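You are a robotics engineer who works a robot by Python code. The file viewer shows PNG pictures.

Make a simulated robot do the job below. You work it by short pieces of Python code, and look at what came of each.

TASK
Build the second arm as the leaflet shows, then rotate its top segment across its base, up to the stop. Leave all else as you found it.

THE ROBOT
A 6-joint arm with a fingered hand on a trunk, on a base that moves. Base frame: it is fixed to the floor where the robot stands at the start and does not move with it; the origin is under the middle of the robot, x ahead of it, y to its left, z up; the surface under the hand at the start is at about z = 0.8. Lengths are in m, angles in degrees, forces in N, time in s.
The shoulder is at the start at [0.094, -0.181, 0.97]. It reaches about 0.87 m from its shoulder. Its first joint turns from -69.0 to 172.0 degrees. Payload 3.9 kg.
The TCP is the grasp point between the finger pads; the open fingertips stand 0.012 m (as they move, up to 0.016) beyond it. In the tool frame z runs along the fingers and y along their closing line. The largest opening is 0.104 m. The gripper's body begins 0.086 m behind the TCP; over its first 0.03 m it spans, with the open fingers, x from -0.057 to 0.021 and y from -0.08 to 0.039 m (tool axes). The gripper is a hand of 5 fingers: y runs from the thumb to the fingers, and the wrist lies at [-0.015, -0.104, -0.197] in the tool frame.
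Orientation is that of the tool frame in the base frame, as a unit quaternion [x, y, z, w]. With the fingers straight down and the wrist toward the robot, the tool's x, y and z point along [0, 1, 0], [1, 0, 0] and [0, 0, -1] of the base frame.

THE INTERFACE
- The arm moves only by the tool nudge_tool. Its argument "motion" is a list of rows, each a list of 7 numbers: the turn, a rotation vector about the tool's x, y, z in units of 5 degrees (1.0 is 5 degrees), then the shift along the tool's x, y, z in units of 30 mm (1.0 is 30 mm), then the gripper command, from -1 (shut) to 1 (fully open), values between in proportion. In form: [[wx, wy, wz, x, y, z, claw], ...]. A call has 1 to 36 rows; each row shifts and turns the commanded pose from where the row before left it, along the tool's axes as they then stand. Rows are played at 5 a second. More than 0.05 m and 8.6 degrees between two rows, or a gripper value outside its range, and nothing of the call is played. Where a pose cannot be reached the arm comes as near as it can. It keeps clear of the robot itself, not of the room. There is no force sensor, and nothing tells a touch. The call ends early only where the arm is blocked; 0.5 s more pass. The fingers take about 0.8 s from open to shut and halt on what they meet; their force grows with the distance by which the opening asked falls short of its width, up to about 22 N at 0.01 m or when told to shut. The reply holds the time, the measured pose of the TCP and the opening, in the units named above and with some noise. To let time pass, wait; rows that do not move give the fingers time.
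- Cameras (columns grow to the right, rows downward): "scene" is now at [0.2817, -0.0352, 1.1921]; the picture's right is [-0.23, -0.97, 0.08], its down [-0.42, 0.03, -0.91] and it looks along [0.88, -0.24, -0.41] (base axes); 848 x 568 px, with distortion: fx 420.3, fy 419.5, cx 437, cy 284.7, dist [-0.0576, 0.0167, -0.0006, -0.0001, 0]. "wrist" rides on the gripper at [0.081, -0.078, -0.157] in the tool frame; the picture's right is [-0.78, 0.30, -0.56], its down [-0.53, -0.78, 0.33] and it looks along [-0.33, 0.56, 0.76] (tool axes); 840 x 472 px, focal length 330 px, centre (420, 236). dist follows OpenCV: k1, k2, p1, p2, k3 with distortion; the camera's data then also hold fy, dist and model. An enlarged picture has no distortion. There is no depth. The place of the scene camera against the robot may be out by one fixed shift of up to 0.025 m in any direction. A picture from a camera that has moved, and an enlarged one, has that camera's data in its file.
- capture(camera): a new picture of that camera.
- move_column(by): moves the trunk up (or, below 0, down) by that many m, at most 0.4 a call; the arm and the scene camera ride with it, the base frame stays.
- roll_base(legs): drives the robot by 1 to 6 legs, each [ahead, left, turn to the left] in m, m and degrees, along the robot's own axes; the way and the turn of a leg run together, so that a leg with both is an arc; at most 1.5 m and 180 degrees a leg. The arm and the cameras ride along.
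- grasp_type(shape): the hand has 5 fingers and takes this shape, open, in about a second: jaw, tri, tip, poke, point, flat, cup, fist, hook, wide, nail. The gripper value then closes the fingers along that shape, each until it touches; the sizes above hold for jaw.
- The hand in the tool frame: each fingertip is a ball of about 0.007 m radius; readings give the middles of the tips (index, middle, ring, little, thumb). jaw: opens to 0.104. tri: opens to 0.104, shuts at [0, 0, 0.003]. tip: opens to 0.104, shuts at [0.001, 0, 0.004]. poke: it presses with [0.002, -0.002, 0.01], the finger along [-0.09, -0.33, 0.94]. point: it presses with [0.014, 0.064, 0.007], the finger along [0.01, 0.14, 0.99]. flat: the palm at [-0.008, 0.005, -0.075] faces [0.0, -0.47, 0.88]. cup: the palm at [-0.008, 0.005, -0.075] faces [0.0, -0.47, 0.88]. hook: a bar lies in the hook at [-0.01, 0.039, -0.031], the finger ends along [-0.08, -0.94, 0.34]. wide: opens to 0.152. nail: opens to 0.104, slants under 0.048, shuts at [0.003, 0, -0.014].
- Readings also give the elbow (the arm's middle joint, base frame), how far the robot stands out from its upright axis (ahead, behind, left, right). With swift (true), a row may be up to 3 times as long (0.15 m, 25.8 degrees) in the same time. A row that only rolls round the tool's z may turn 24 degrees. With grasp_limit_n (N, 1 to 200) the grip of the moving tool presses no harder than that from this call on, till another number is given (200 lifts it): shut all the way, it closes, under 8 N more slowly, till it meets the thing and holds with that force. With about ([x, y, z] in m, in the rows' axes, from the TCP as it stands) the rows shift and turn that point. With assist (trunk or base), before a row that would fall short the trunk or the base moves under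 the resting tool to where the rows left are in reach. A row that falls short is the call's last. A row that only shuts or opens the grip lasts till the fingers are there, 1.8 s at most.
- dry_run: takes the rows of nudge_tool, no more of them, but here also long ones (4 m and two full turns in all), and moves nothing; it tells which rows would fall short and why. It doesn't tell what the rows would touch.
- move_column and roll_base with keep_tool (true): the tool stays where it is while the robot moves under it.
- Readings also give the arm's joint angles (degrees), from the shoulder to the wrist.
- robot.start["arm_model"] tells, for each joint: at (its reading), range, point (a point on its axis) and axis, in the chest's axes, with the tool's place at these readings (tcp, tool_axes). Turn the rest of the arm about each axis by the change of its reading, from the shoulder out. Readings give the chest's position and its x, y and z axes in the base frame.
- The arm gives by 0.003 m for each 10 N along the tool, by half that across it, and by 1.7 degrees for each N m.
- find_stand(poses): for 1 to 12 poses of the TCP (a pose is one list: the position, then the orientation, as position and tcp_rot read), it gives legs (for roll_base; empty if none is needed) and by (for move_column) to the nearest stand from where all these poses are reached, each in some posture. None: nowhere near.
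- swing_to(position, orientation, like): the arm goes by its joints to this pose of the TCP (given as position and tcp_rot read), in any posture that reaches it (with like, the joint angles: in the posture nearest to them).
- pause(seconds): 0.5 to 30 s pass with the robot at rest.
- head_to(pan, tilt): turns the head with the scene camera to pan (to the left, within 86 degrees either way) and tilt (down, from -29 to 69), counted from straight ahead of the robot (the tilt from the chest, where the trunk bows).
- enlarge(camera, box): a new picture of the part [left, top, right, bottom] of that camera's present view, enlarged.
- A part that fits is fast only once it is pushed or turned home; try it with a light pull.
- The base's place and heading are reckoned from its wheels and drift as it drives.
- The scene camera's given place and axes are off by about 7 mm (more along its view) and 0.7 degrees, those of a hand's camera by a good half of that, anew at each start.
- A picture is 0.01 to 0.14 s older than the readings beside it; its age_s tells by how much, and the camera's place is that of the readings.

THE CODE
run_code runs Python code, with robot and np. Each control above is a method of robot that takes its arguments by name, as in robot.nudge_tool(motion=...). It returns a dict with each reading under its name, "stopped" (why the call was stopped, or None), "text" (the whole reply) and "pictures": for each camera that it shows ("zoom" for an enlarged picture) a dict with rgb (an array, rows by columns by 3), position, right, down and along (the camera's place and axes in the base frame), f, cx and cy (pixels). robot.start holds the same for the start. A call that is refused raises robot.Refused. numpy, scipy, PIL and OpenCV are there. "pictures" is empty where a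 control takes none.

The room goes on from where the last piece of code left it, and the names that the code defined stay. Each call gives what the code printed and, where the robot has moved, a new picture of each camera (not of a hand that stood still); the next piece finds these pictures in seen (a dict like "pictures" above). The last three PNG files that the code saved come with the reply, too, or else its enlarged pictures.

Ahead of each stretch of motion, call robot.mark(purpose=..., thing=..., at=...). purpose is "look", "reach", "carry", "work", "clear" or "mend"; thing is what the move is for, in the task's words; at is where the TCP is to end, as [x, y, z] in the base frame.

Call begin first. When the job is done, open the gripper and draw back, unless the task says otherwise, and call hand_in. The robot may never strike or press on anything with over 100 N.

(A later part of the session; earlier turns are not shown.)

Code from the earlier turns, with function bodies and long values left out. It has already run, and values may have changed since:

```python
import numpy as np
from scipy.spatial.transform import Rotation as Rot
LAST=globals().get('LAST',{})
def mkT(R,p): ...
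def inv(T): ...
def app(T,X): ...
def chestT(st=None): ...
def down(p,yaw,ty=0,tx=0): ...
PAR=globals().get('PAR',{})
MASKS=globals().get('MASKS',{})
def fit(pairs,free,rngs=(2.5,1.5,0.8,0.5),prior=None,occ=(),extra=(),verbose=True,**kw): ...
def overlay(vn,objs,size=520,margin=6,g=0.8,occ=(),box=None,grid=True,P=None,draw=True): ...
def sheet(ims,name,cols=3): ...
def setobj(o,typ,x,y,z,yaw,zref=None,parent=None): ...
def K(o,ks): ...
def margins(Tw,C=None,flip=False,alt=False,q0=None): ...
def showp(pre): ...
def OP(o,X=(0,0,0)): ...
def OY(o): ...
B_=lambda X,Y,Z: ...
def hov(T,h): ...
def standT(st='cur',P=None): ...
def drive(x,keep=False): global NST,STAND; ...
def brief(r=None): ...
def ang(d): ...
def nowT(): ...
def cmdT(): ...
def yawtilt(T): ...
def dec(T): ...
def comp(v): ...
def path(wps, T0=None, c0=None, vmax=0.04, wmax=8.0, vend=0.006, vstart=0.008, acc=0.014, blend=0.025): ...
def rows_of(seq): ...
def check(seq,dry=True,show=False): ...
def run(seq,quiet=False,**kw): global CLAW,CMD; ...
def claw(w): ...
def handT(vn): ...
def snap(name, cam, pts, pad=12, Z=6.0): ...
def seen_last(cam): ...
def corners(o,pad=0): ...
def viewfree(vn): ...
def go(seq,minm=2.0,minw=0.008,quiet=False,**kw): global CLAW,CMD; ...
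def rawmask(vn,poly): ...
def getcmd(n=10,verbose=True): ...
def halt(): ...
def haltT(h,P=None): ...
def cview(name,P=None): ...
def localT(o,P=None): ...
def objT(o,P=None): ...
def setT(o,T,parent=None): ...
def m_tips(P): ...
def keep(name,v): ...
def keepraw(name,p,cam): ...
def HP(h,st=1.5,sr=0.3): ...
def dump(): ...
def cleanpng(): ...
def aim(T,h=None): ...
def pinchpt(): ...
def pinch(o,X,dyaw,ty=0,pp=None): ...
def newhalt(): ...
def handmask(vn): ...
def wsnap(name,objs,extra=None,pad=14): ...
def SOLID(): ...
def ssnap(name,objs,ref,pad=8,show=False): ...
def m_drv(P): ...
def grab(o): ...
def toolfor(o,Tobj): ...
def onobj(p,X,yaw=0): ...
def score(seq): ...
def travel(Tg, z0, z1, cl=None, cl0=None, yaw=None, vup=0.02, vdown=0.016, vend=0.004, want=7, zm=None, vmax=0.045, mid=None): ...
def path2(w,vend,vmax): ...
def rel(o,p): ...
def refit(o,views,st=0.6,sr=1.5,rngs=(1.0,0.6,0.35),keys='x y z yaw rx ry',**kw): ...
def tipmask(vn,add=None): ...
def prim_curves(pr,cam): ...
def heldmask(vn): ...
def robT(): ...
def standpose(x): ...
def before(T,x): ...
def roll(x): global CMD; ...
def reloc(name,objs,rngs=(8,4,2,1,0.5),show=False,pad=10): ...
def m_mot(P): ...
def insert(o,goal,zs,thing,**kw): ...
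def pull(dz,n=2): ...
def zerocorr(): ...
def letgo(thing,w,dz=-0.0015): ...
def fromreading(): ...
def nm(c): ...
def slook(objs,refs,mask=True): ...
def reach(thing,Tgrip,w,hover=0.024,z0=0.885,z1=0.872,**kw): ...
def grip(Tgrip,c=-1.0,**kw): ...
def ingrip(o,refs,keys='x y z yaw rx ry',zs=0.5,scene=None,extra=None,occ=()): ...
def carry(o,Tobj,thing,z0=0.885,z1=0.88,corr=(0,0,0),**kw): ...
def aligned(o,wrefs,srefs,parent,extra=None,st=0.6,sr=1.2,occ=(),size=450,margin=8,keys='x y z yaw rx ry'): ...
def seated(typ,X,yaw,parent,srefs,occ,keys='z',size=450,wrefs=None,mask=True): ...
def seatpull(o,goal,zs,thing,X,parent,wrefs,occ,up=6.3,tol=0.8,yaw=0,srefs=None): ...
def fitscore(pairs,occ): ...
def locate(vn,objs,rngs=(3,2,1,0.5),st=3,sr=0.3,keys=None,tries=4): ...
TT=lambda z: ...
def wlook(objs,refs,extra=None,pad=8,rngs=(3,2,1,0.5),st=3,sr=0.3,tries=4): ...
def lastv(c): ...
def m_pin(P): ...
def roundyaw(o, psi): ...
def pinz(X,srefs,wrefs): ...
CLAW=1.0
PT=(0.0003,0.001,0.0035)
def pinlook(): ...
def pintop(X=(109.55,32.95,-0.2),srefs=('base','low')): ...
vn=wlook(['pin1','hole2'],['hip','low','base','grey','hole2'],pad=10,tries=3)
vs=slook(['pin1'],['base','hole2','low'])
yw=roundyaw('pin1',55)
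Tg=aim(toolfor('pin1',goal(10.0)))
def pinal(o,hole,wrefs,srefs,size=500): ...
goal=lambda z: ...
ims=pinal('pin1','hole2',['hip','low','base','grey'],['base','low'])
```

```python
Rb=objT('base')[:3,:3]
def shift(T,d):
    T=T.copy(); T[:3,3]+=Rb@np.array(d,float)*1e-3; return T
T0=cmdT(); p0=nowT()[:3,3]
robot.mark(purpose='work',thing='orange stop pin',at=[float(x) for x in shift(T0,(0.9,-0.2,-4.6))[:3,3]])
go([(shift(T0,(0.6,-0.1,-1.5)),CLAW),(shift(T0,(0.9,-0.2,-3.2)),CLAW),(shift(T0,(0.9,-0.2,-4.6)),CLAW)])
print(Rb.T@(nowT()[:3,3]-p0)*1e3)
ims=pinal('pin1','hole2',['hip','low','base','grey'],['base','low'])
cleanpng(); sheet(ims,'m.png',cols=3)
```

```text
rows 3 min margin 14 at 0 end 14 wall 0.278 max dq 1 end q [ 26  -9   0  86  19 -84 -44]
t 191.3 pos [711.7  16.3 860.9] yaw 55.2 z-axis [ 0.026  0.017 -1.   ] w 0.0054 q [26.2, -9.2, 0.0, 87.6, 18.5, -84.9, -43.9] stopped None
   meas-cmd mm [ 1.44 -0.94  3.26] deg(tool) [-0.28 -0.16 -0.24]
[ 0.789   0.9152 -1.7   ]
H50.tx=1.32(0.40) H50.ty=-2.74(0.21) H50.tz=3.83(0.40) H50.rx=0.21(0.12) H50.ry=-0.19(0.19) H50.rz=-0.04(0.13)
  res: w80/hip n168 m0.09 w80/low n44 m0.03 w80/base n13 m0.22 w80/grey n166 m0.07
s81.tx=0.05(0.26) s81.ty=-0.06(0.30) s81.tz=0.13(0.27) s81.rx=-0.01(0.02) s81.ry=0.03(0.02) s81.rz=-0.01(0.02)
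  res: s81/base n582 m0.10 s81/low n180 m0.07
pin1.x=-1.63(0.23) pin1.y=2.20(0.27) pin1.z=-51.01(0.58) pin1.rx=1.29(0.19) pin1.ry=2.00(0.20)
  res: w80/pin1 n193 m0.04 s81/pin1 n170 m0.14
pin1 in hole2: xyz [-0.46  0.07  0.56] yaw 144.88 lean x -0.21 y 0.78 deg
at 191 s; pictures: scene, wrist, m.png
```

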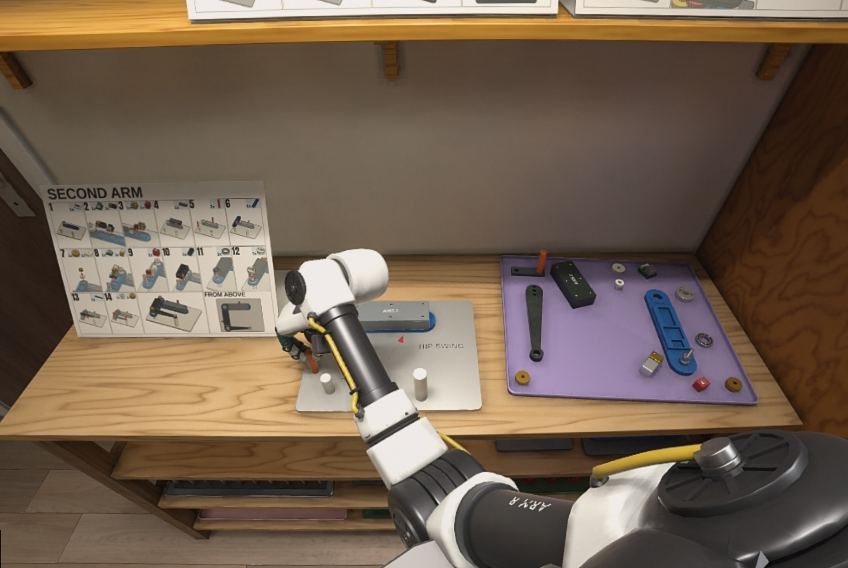

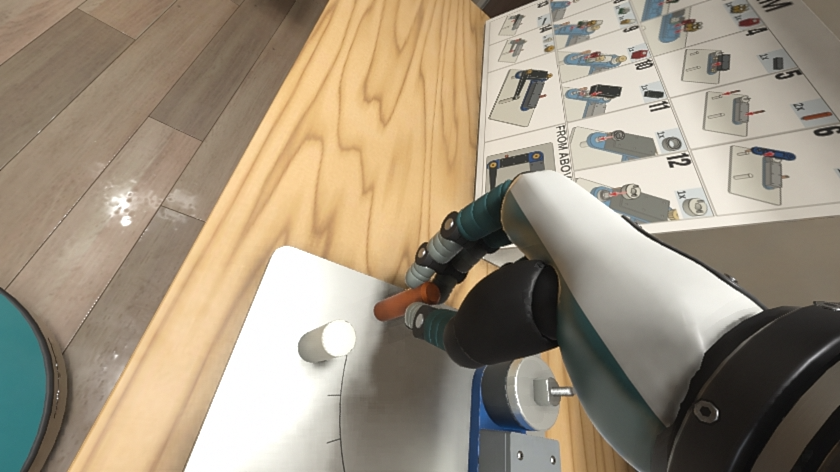

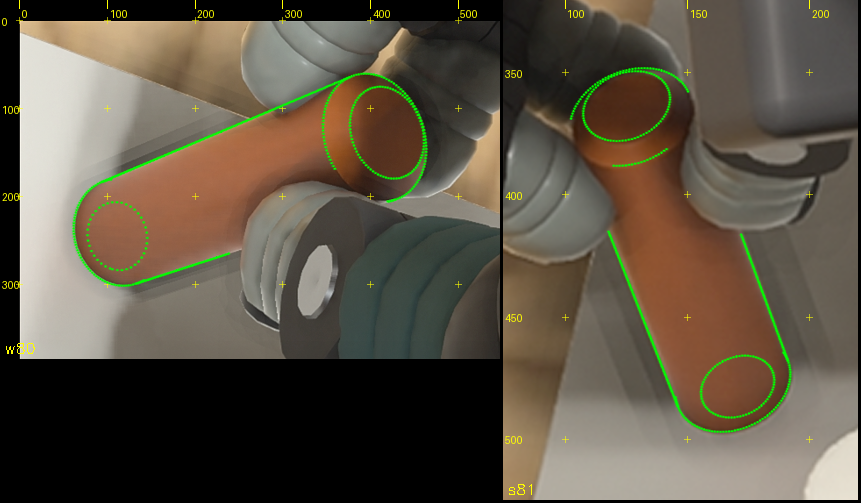

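```python
pull(6.3)
ims=pinal('pin1','hole2',['hip','low','base','grey'],['base','low'])
cleanpng(); sheet(ims,'m.png',cols=3)
```

```text
rows 3 min margin 14 at 1 end 14 wall 0.278 max dq 1 end q [ 27  -9   0  87  19 -85 -44]
pull 6.3 mm: hand moved [-1.2 -0.1  4.3] w 0.0042
H51.tx=0.88(0.41) H51.ty=-2.74(0.21) H51.tz=1.22(0.39) H51.rx=0.15(0.12) H51.ry=-0.13(0.18) H51.rz=-0.06(0.13)
  res: w82/hip n169 m0.08 w82/low n46 m0.04 w82/base n12 m0.33 w82/grey n167 m0.07
s83.tx=-0.00(0.26) s83.ty=0.02(0.30) s83.tz=0.17(0.27) s83.rx=-0.01(0.02) s83.ry=0.03(0.02) s83.rz=-0.01(0.02)
  res: s83/base n588 m0.10 s83/low n187 m0.09
pin1.x=-2.08(0.23) pin1.y=2.29(0.28) pin1.z=-51.26(0.57) pin1.rx=0.68(0.17) pin1.ry=1.95(0.17)
  res: w82/pin1 n190 m0.03 s83/pin1 n175 m0.09
pin1 in hole2: xyz [ 0.2  -0.53  4.  ] yaw 144.85 lean x -0.33 y 0.22 deg
at 192 s; pictures: scene, wrist, m.png
```

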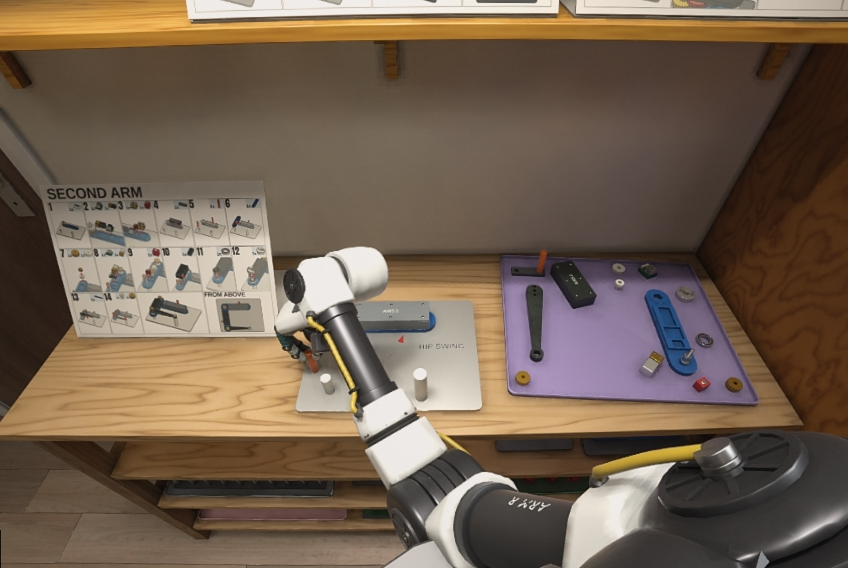

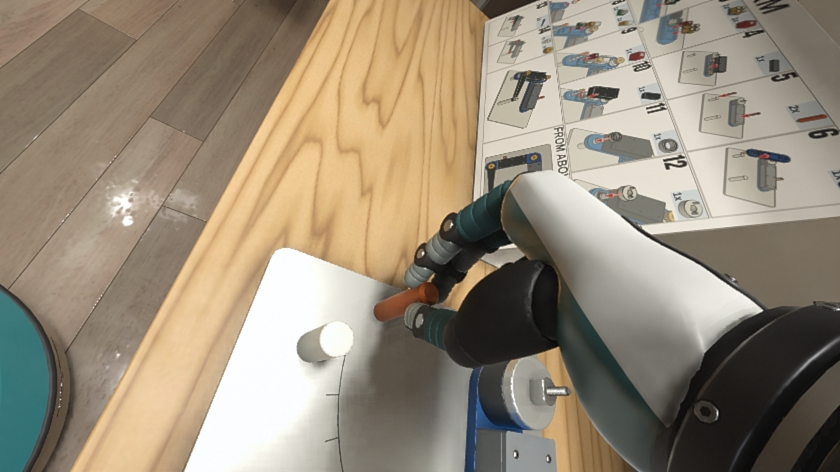

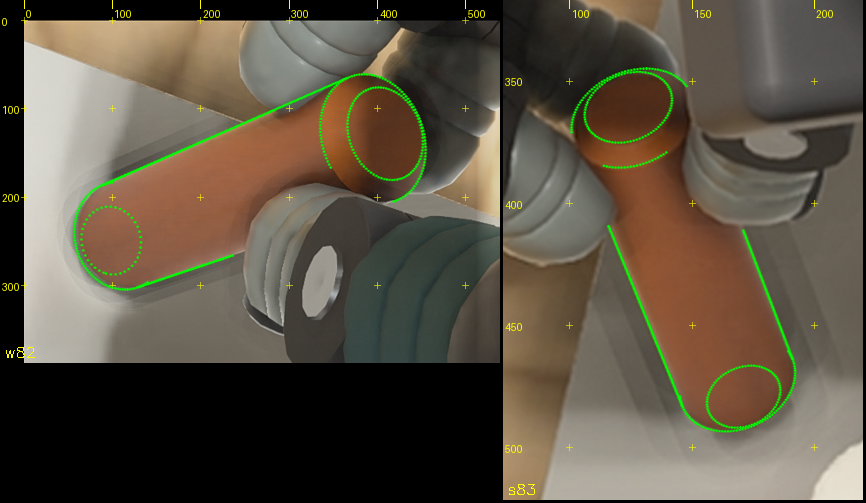

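```python
H=objT('TIPS'); Pp=inv(H)@objT('pin1')
for h in (0.045,0.048,0.051): print(h,(app(Pp,np.array([0,0,h]))*1e3).round(2))
print(np.array(LAST['fingertips']).round(4)); print({k:round(v,2) for k,v in PAR.items() if k.startswith('pn.') or k.startswith('pi.') or k.startswith('p.')})
print(PT, OP('pin2',(0,0,48)))
for psi in range(-130,100,20):
    T=pinch('pin2',(0,0,48.5),psi,0,PT); q,m,wall,E,W=margins(np.array([T,hov(T,0.04)]),standT()@chestT()); 
    T2=down(B_(109.5,32.9,52),psi); q2,m2,wall2,E,W=margins(np.array([T2,hov(T2,0.05)]),standT()@chestT())
    print(psi,m.round(),wall.round(3),m2.round(),wall2.round(3))
```

```text
0.045 [ 1.75 -0.55  6.29]
0.048 [ 1.72 -0.45  3.29]
0.051 [ 1.68 -0.34  0.29]
[[ 0.0091  0.0087  0.0041]
 [-0.0077  0.0077  0.003 ]
 [-0.0244 -0.0052 -0.0657]
 [-0.0371 -0.0047 -0.07  ]
 [-0.0004 -0.0115  0.0028]]
{}
(0.0003, 0.001, 0.0035) [ 0.7489 -0.5029  0.8597]
-130 [-72. -62.] [0.071 0.062] [-47. -34.] [0.15 0.14]
-110 [-43. -33.] [0.075 0.064] [-19.  -6.] [0.163 0.152]
-90 [-9. 19.] [0.078 0.075] [18. 17.] [0.186 0.186]
-70 [37. 42.] [0.102 0.102] [18. 18.] [0.212 0.212]
-50 [49. 47.] [0.119 0.119] [20. 19.] [0.229 0.229]
-30 [51. 52.] [0.123 0.123] [22. 22.] [0.233 0.233]
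-10 [37. 44.] [0.114 0.114] [27. 27.] [0.225 0.225]
10 [ 1. 21.] [0.094 0.094] [32. 32.] [0.205 0.205]
30 [-46. -29.] [0.093 0.083] [36. 34.] [0.175 0.164]
50 [-97. -82.] [0.086 0.077] [35. 29.] [0.14 0.14]
70 [-134. -119.] [0.077 0.069] [28. 22.] [0.104 0.104]
90 [-148. -135.] [0.071 0.064] [-2.  2.] [0.088 0.07 ]
at 192 s; pictures: none, as the robot has not moved
```

```python
T0=cmdT()
robot.mark(purpose='work',thing='orange stop pin',at=[float(x) for x in hov(T0,-0.0063)[:3,3]])
go([(hov(T0,-0.003),CLAW),(hov(T0,-0.0063),CLAW),(hov(T0,-0.0063),CLAW),(hov(T0,-0.0036),CLAW)])
letgo('orange stop pin',0.036,dz=0.0)
setobj('pin1','pin',-33.1,-110.0,0,0,parent='base')
ims=pinz((-33.1,-110.0,0.0),['base','low'],['hip','low','base','grey'])
cleanpng(); sheet(ims,'m.png',cols=3)
PT=(0.0012,0.0,0.0035)
Tg2=pinch('pin2',(0,0,48.5),-55,0,PT)
for mid in ([0,0,0,0],[0,0,0,30],[0.03,-0.03,0,30]):
    seq=travel(hov(Tg2,0.024),0.915,0.905,cl=claw(0.04),mid=mid); check(seq)
```

```text
rows 4 min margin 14 at 0 end 14 wall 0.278 max dq 2 end q [ 27  -9   0  86  19 -84 -44]
t 193.5 pos [711.7  15.9 862. ] yaw 55.1 z-axis [ 0.023  0.02  -1.   ] w 0.0051 q [26.2, -9.2, 0.0, 87.7, 18.5, -85.1, -43.8] stopped None
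   meas-cmd mm [ 1.44 -1.34  1.66] deg(tool) [-0.32  0.09 -0.12]
rows 1 min margin 14 at 0 end 14 wall 0.278 max dq 1 end q [ 27  -9   0  86  19 -84 -44]
H52.tx=1.17(0.41) H52.ty=-3.41(0.20) H52.tz=-0.64(0.41) H52.rx=0.08(0.12) H52.ry=-0.18(0.18) H52.rz=0.01(0.12)
  res: w84/hip n160 m0.11 w84/low n39 m0.01 w84/base n17 m0.17 w84/grey n166 m0.08
s85.tx=0.13(0.26) s85.ty=-0.01(0.30) s85.tz=0.06(0.27) s85.rx=-0.02(0.02) s85.ry=0.04(0.02) s85.rz=0.01(0.02)
  res: s85/base n582 m0.10 s85/low n187 m0.08
chk.x=-33.04(0.18) chk.y=-109.81(0.28) chk.z=0.56(0.50) chk.rx=0.09(0.17) chk.ry=-0.09(0.12)
  res: w84/chk n242 m0.04 s85/chk n241 m0.09
bend [0 0 0 0]
rows 20 min margin 14 at 1 end 49 wall 0.115 max dq 7 end q [ 36  33   0  53   0 -66  47]
dry: every row is in reach
fingertips at the last pose, as now bent (base frame): [[0.769, -0.521, 0.884], [0.754, -0.532, 0.884], [0.723, -0.515, 0.944], [0.712, -0.521, 0.95], [0.732, -0.485, 0.885]]
bend [ 0  0  0 30]
rows 22 min margin 14 at 1 end 49 wall 0.115 max dq 7 end q [ 36  33   0  53   0 -66  47]
dry: every row is in reach
fingertips at the last pose, as now bent (base frame): [[0.769, -0.521, 0.884], [0.754, -0.532, 0.884], [0.722, -0.515, 0.944], [0.712, -0.521, 0.95], [0.732, -0.485, 0.885]]
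bend [ 0.03 -0.03  0.   30.  ]
rows 23 min margin 14 at 1 end 49 wall 0.115 max dq 8 end q [ 36  33   0  53   0 -66  47]
dry: every row is in reach
fingertips at the last pose, as now bent (base frame): [[0.769, -0.521, 0.884], [0.754, -0.532, 0.884], [0.722, -0.515, 0.944], [0.712, -0.521, 0.95], [0.732, -0.485, 0.885]]
at 195 s; pictures: scene, wrist, m.png
```

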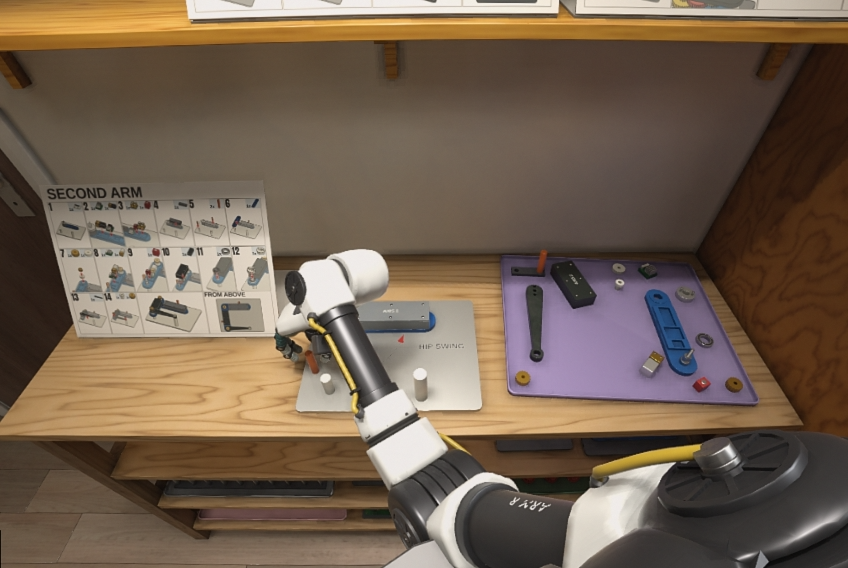

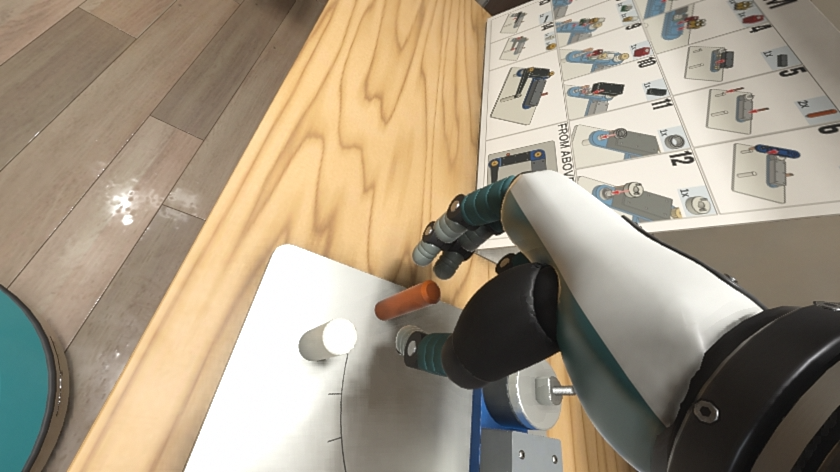

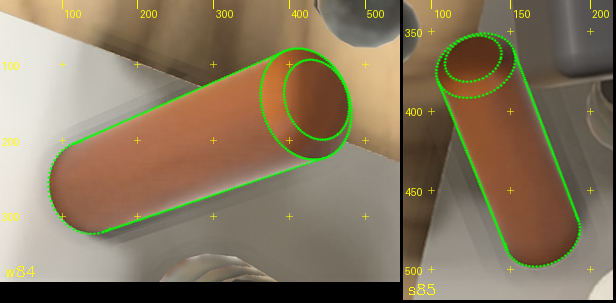

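```python
reach('orange stop pin',Tg2,0.04,z0=0.915,z1=0.905,mid=[0,0,0,0])
vn=wlook(['pin2'],['black','arm','wash','bush'],pad=10,tries=2)
vs=slook(['pin2'],['black','arm'],mask=True); MASKS[vs]=MASKS[vs][:2]; cview(vn)
refit('pin2',[vn,vs],st=1.5,sr=1,keys='x y z rx ry',rngs=(2,1.2,0.7,0.35),thr=0.8)
ims=[overlay(vn,['pin2'],size=500,margin=10),overlay(vs,['pin2'],size=400,margin=10),overlay(vn,['black','arm','wash','bush'],size=600)]; cview(vn)
cleanpng(); sheet(ims,'m.png',cols=3)
```

```text
bend [0 0 0 0]
rows 20 min margin 14 at 1 end 49 wall 0.115 max dq 7 end q [ 36  33   0  53   0 -66  47]
t 199.4 pos [ 747.1 -505.6  888.1] yaw -55.0 z-axis [ 0.  0. -1.] w 0.0389 q [34.7, 33.2, 0.0, 56.6, 0.4, -68.3, 48.0] stopped None
   meas-cmd mm [-0.84 -1.92  0.37] deg(tool) [ 0.    0.   -0.04]
H53.tx=0.18(0.13) H53.ty=-2.31(0.19) H53.tz=-0.51(0.25) H53.rx=0.04(0.15) H53.ry=-0.07(0.10) H53.rz=0.18(0.05)
  res: w86/black n327 m0.02 w86/arm n176 m0.09
s87.tx=0.04(0.35) s87.ty=-0.15(0.33) s87.tz=-0.14(0.43) s87.rx=0.00(0.03) s87.ry=0.03(0.02) s87.rz=0.03(0.03)
  res: s87/black n83 m0.23 s87/arm n457 m0.08
pin2.x=749.24(0.08) pin2.y=-502.47(0.24) pin2.z=9.05(0.44) pin2.rx=-0.06(0.20) pin2.ry=-0.09(0.12)
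  res: w86/pin2 n241 m0.03 s87/pin2 n32 m0.16
at 199 s; pictures: scene, wrist, m.png
```

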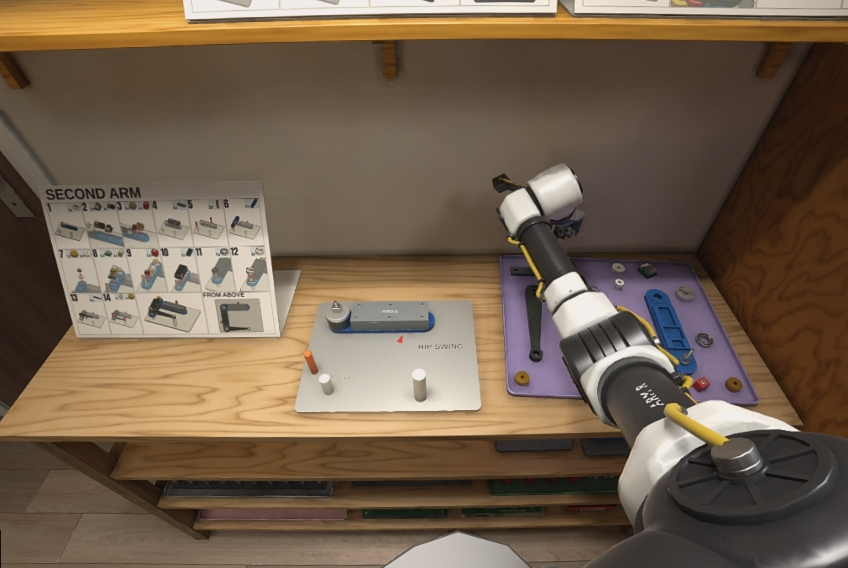

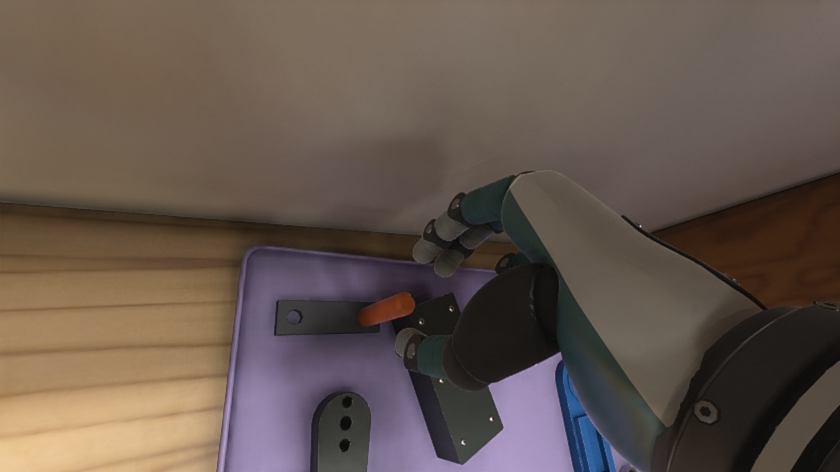

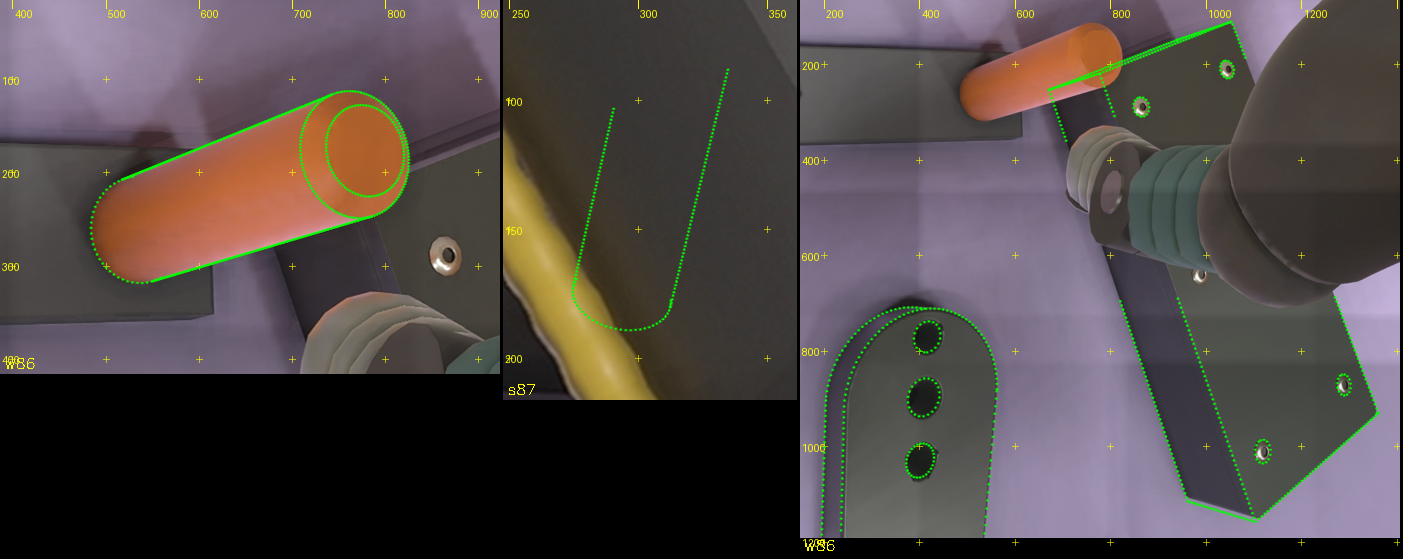

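```python
PAR['pin2.z']=8.0; PAR['pin2.rx']=PAR['pin2.ry']=0
refit('pin2',[vn],st=1.5,sr=1,keys='x y',rngs=(1.2,0.7,0.35),thr=0.8)
cview(vn); Tg2=pinch('pin2',(0,0,48.5),-55,0,PT)
grip(Tg2,grasp_limit_n=10)
vn=wlook(['pin2'],['black','arm'],pad=10,tries=2); heldmask(vn)
pr={'pin2.z':(8.0,0.2),'pin2.rx':(0,3),'pin2.ry':(0,3)}
fit([(vn,'pin2')],K('pin2','x y z rx ry'),prior=pr,rngs=(2,1.2,0.7,0.35),thr=0.8)
ims=[overlay(vn,['pin2'],size=500,margin=10)]; cview(vn); grab('pin2')
cleanpng(); sheet(ims,'m.png',cols=3)
```

```text
pin2.x=749.07(0.05) pin2.y=-503.02(0.09)
  res: w86/pin2 n241 m0.06
rows 4 min margin 48 at 3 end 48 wall 0.116 max dq 4 end q [ 36  31   0  50  -2 -63  49]
t 202.0 pos [ 748.1 -503.1  865.3] yaw -55.0 z-axis [ 0.  0. -1.] w 0.003 q [34.7, 32.0, 0.0, 52.8, -1.0, -64.4, 48.8] stopped None
   meas-cmd mm [ 0.19 -1.66  0.78] deg(tool) [-0.01  0.08 -0.22]
tips [0.0099, 0.0054, 0.0052] [-0.0012, -0.0142, 0.0021]
H54.tx=0.58(0.14) H54.ty=-3.15(0.18) H54.tz=-0.31(0.39) H54.rx=0.03(0.15) H54.ry=-0.10(0.17) H54.rz=0.33(0.06)
  res: w88/black n236 m0.03 w88/arm n175 m0.11
pin2.x=748.34(0.09) pin2.y=-502.52(0.18) pin2.z=8.02(0.20) pin2.rx=0.36(0.20) pin2.ry=-0.15(0.13)
  res: w88/pin2 n196 m0.05
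pin2.x=-1.8 pin2.y=1.0 pin2.z=-52.2 pin2.yaw=54.9 pin2.rx=0.3 pin2.ry=0.2
at 202 s; pictures: scene, wrist, m.png
```

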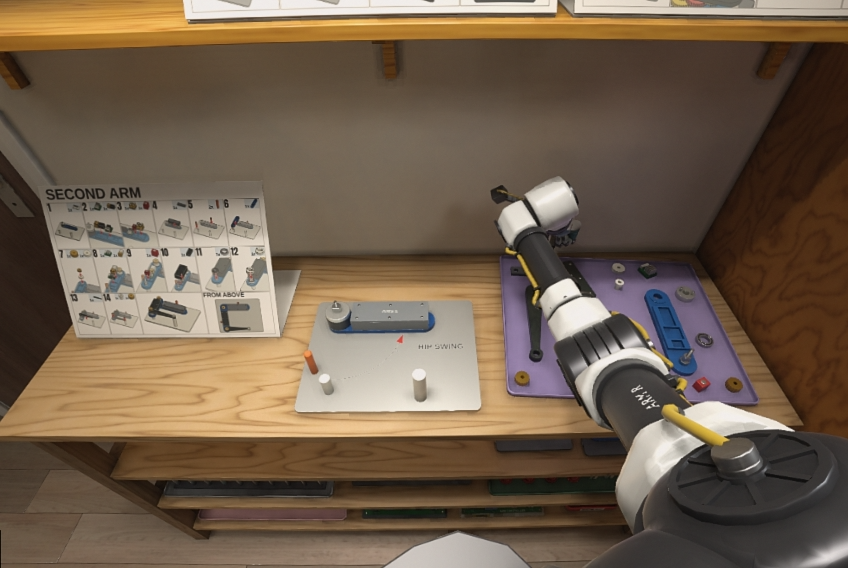

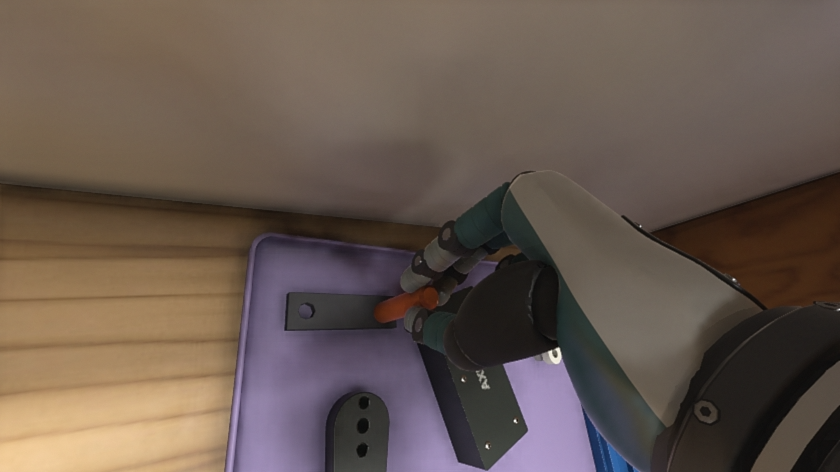

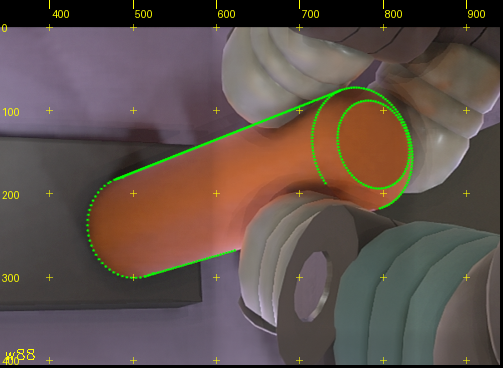

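```python
vsb=slook(['hip','pin1','grey'],['base','low','grey'],mask=False); print(vsb)
cview(vn)
yw=roundyaw('pin2',-85); goal=lambda z:onobj('hole1',(0,0,z),yw)
carry('pin2',onobj('hole1',(0.5,3.0,15),yw),'orange stop pin',z0=0.897,z1=0.893,corr=(0.3,-2.7,-0.5),mid=[0.012,0,0,0])
ims=pinal('pin2','hole1',['grey','hip','low','base'],['base','low'])
cleanpng(); sheet(ims,'m.png',cols=3)
```

```text
s89.tx=-0.03(0.23) s89.ty=-0.21(0.28) s89.tz=-0.20(0.25) s89.rx=0.00(0.02) s89.ry=0.01(0.02) s89.rz=-0.01(0.02)
  res: s89/base n635 m0.10 s89/low n248 m0.09 s89/grey n563 m0.18
s89
bend [0.012 0.    0.    0.   ]
rows 12 min margin 18 at 10 end 18 wall 0.116 max dq 7 end q [ 49  -5   0  40 -40 -92  95]
t 204.8 pos [ 781.3 -176.1  877. ] yaw -84.7 z-axis [-0.008 -0.004 -1.   ] w 0.0036 q [47.9, -5.3, 0.0, 42.4, -40.9, -92.8, 94.3] stopped None
   meas-cmd mm [-0.1  -1.15 -0.54] deg(tool) [ 0.02 -0.15 -0.29]
H55.tx=-0.74(0.16) H55.ty=-2.36(0.11) H55.tz=-1.12(0.26) H55.rx=-0.14(0.15) H55.ry=0.19(0.14) H55.rz=0.36(0.06)
  res: w90/grey n259 m0.04 w90/hip n43 m0.22 w90/low n98 m0.09 w90/base n39 m0.22
s91.tx=0.05(0.31) s91.ty=-0.17(0.34) s91.tz=0.06(0.29) s91.rx=-0.02(0.02) s91.ry=0.03(0.02) s91.rz=0.01(0.02)
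  res: s91/base n388 m0.08 s91/low n147 m0.10
pin2.x=-2.02(0.17) pin2.y=0.73(0.21) pin2.z=-51.88(0.24) pin2.rx=0.13(0.28) pin2.ry=0.59(0.27)
  res: w90/pin2 n159 m0.10 s91/pin2 n77 m0.23
pin2 in hole1: xyz [ 0.74  1.4  14.68] yaw 84.98 lean x 0.01 y 0.46 deg
at 205 s; pictures: scene, wrist, m.png
```

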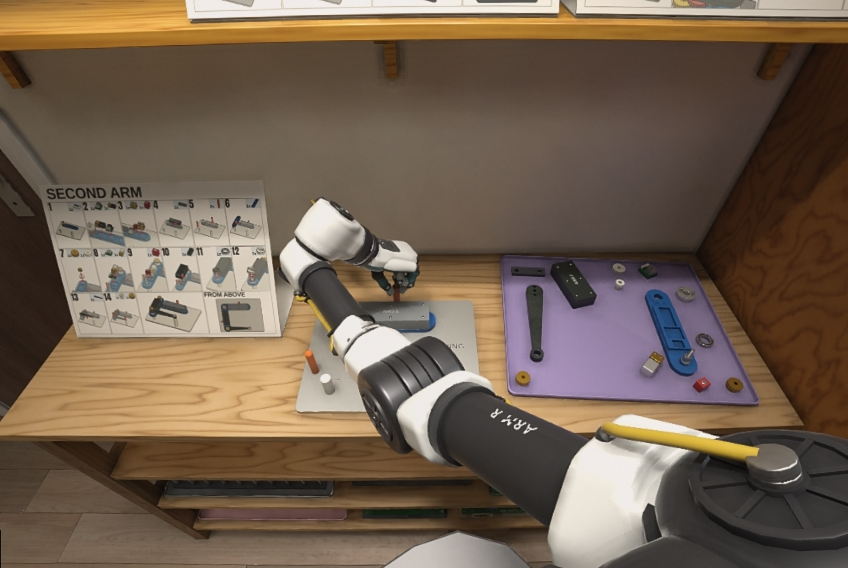

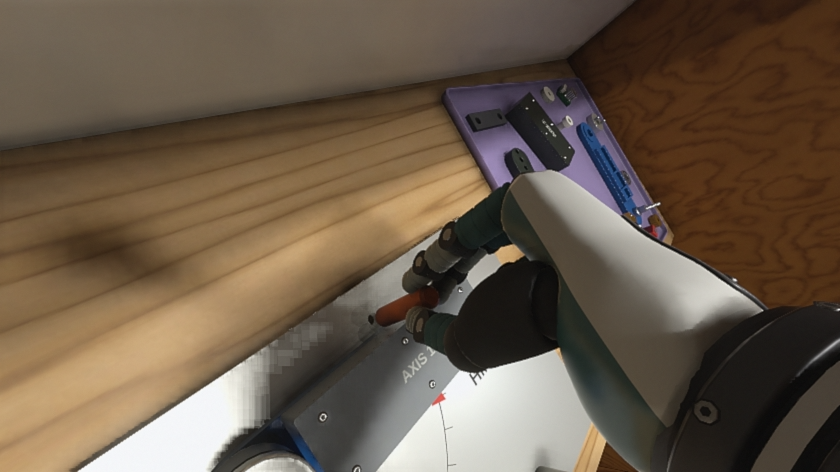

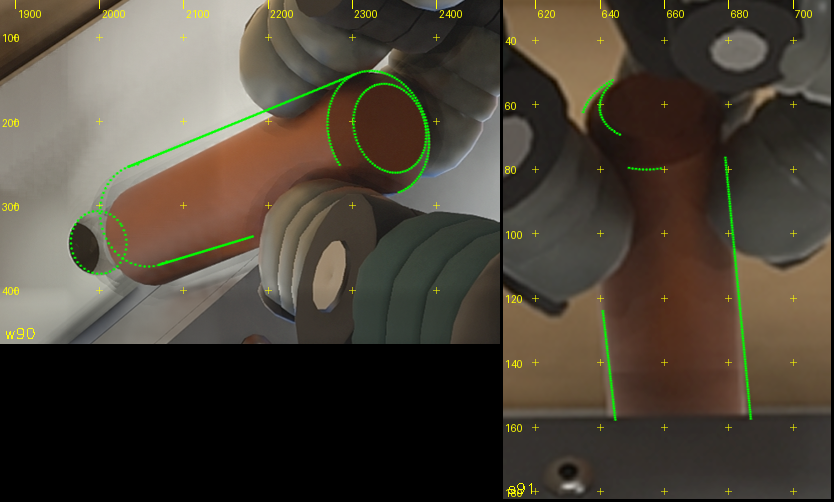

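```python
vn='w90'; vs='s91'; cview(vn)
T=objT('pin2'); Tt=mkT(np.eye(3),app(T,np.array([0,0,0.049])))
best=None; T00=T.copy()
for d in [(0,-3),(1,-3),(-1,-3),(0,-2)]:
    ax=Rb@np.array([d[1],-d[0],0])/49.0   # bottom shifts by d
    Rr=mkT(Rot.from_rotvec(ax).as_matrix(),np.zeros(3))
    cview(vn); setT('pin2',Tt@Rr@inv(Tt)@T00,'HAND')
    refit('pin2',[vn,vs],st=2,sr=4,keys='x y z rx ry',rngs=(1.5,1.0,0.6,0.35),thr=0.8,occ=['grey'],verbose=False)
    s=fitscore([(vn,'pin2'),(vs,'pin2')],['grey']); cview(vn); print(d,s,end=' '); rel('pin2','hole1')
    if best is None or s>best[0]: best=(s,{k:PAR[k] for k in K('pin2','x y z yaw rx ry')})
PAR.update(best[1]); showp('pin2.')
ims=[overlay(vn,['pin2','hole1'],size=600,margin=8,occ=['grey']),overlay(vs,['pin2'],size=500,margin=8,occ=['grey'])]; cview(vn)
cleanpng(); sheet(ims,'m.png',cols=3); print(LAST['fingertips'])
```

```text
(0, -3) 197.68592652433074 pin2 in hole1: xyz [-0.01 -1.19 14.54] yaw 85.00 lean x 0.96 y 3.02 deg
(1, -3) 197.52732401654777 pin2 in hole1: xyz [-0.   -1.19 14.54] yaw 85.00 lean x 0.95 y 3.02 deg
(-1, -3) 197.64067764087707 pin2 in hole1: xyz [-0.02 -1.19 14.55] yaw 85.01 lean x 0.97 y 3.01 deg
(0, -2) 197.45484213365418 pin2 in hole1: xyz [-0.02 -1.19 14.54] yaw 85.00 lean x 0.96 y 3.01 deg
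pin2.x=-4.0 pin2.y=-1.1 pin2.z=-52.0 pin2.yaw=54.9 pin2.rx=-1.6 pin2.ry=2.7
[[0.0093, 0.0058, 0.0047], [-0.0096, 0.0068, 0.0042], [-0.0256, -0.0051, -0.0649], [-0.0373, -0.0052, -0.0704], [-0.0022, -0.0134, 0.0028]]
at 205 s; pictures: m.png
```

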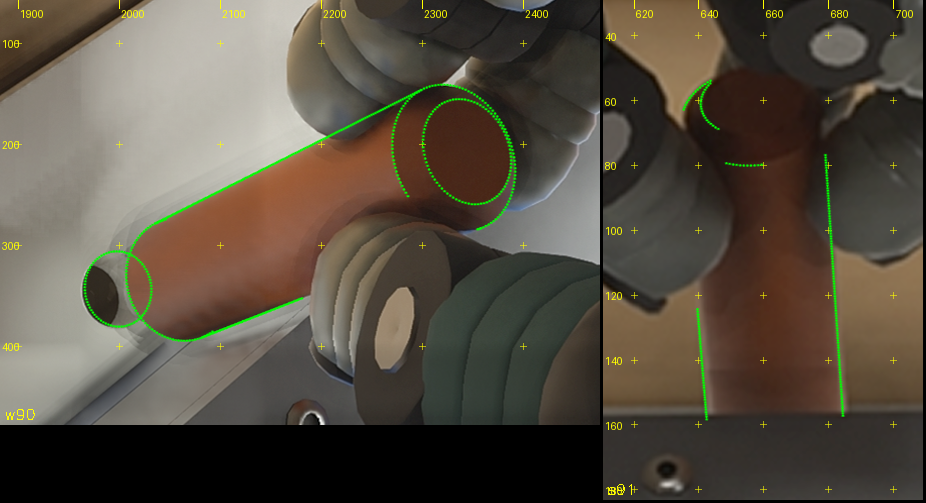

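```python
yw=roundyaw('pin2',-85); goal=lambda z:onobj('hole1',(0,0.2,z),yw)
Tg=aim(toolfor('pin2',goal(10.5)))
robot.mark(purpose='carry',thing='orange stop pin',at=[float(x) for x in Tg[:3,3]])
go(path([(Tg,None)],vmax=0.01,vend=0.003))
ims=pinal('pin2','hole1',['grey','hip','low','base'],['base','low'])
cleanpng(); sheet(ims,'m.png',cols=3)
```

```text
rows 1 min margin 17 at 0 end 17 wall 0.202 max dq 3 end q [ 47  -6   0  42 -43 -91  97]
t 205.5 pos [ 780.2 -174.4  873.7] yaw -85.1 z-axis [ 0.034 -0.041 -0.999] w 0.0036 q [46.0, -6.1, 0.0, 43.7, -43.7, -91.5, 96.4] stopped None
   meas-cmd mm [-0.33 -0.81  0.08] deg(tool) [ 0.1  -0.07 -0.27]
H56.tx=-0.97(0.16) H56.ty=-2.14(0.10) H56.tz=-0.62(0.27) H56.rx=0.05(0.16) H56.ry=0.27(0.14) H56.rz=0.35(0.06)
  res: w92/grey n233 m0.06 w92/hip n43 m0.09 w92/low n91 m0.08 w92/base n40 m0.15
s93.tx=0.01(0.31) s93.ty=-0.23(0.35) s93.tz=0.03(0.30) s93.rx=-0.01(0.03) s93.ry=0.02(0.03) s93.rz=-0.02(0.02)
  res: s93/base n384 m0.10 s93/low n156 m0.08
pin2.x=-4.04(0.11) pin2.y=-1.11(0.12) pin2.z=-51.89(0.17) pin2.rx=-1.67(0.16) pin2.ry=2.68(0.17)
  res: w92/pin2 n194 m0.03 s93/pin2 n72 m0.15
pin2 in hole1: xyz [-0.3  -0.25 11.13] yaw 84.68 lean x 0.10 y 0.20 deg
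at 206 s; pictures: scene, wrist, m.png
```

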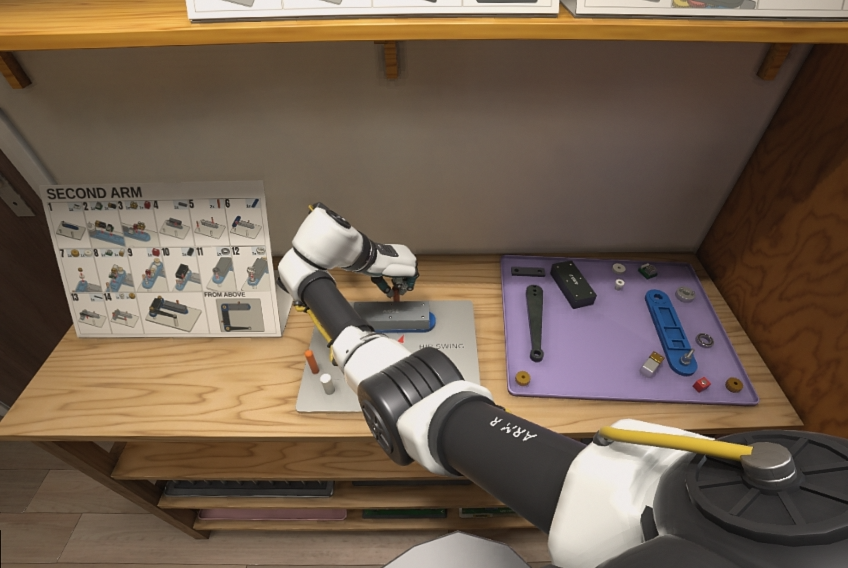

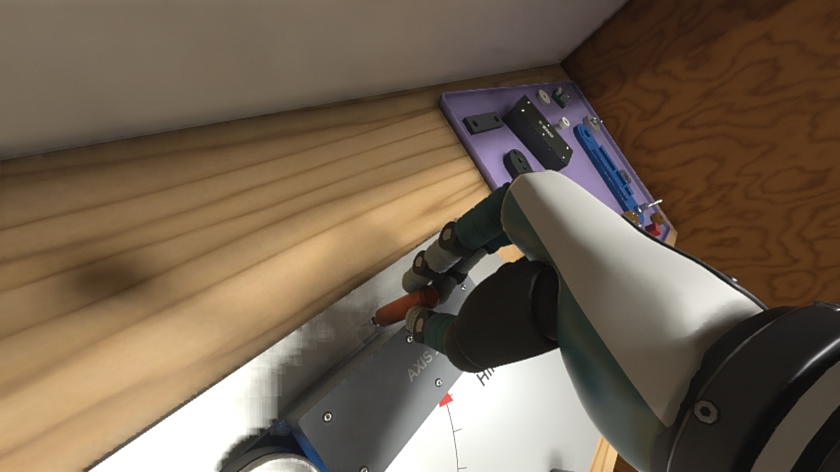

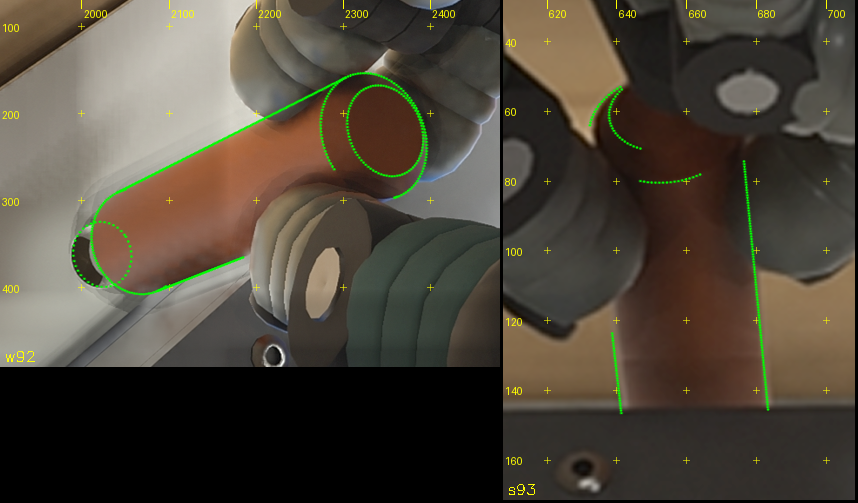

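```python
goal=lambda z:onobj('hole1',(0,0.0,z),yw)
zp=insert('pin2',goal,[8.8,7.2,5.4,3.2,1.0,-1.2,-3.4],'orange stop pin')
ims=pinal('pin2','hole1',['grey','hip','low','base'],['base','low'])
cleanpng(); sheet(ims,'m.png',cols=3)
```

```text
rows 7 min margin 17 at 0 end 17 wall 0.202 max dq 3 end q [ 47  -6   0  39 -44 -89  99]
t 207.4 pos [ 782.4 -174.5  861.8] yaw -85.0 z-axis [ 0.038 -0.036 -0.999] w 0.0017 q [46.5, -5.9, 0.0, 40.7, -43.6, -89.4, 98.3] stopped None
   meas-cmd mm [ 1.89 -0.69  2.7 ] deg(tool) [ 0.5   0.05 -0.37]
by the readings the part is at z -0.77 (asked -3.4)
H57.tx=1.01(0.16) H57.ty=-2.50(0.08) H57.tz=2.36(0.29) H57.rx=0.13(0.16) H57.ry=0.16(0.15) H57.rz=0.30(0.07)
  res: w94/grey n197 m0.06 w94/hip n39 m0.07 w94/low n89 m0.09 w94/base n40 m0.15
s95.tx=-0.05(0.31) s95.ty=-0.22(0.35) s95.tz=0.14(0.29) s95.rx=-0.01(0.03) s95.ry=0.02(0.02) s95.rz=-0.02(0.02)
  res: s95/base n381 m0.10 s95/low n156 m0.07
pin2.x=-4.61(0.13) pin2.y=-2.58(0.14) pin2.z=-51.30(0.25) pin2.rx=-3.63(0.17) pin2.ry=3.55(0.18)
  res: w94/pin2 n192 m0.04 s95/pin2 n37 m0.22
pin2 in hole1: xyz [-0.39  0.42  0.1 ] yaw 84.59 lean x -0.10 y 2.07 deg
at 207 s; pictures: scene, wrist, m.png
```

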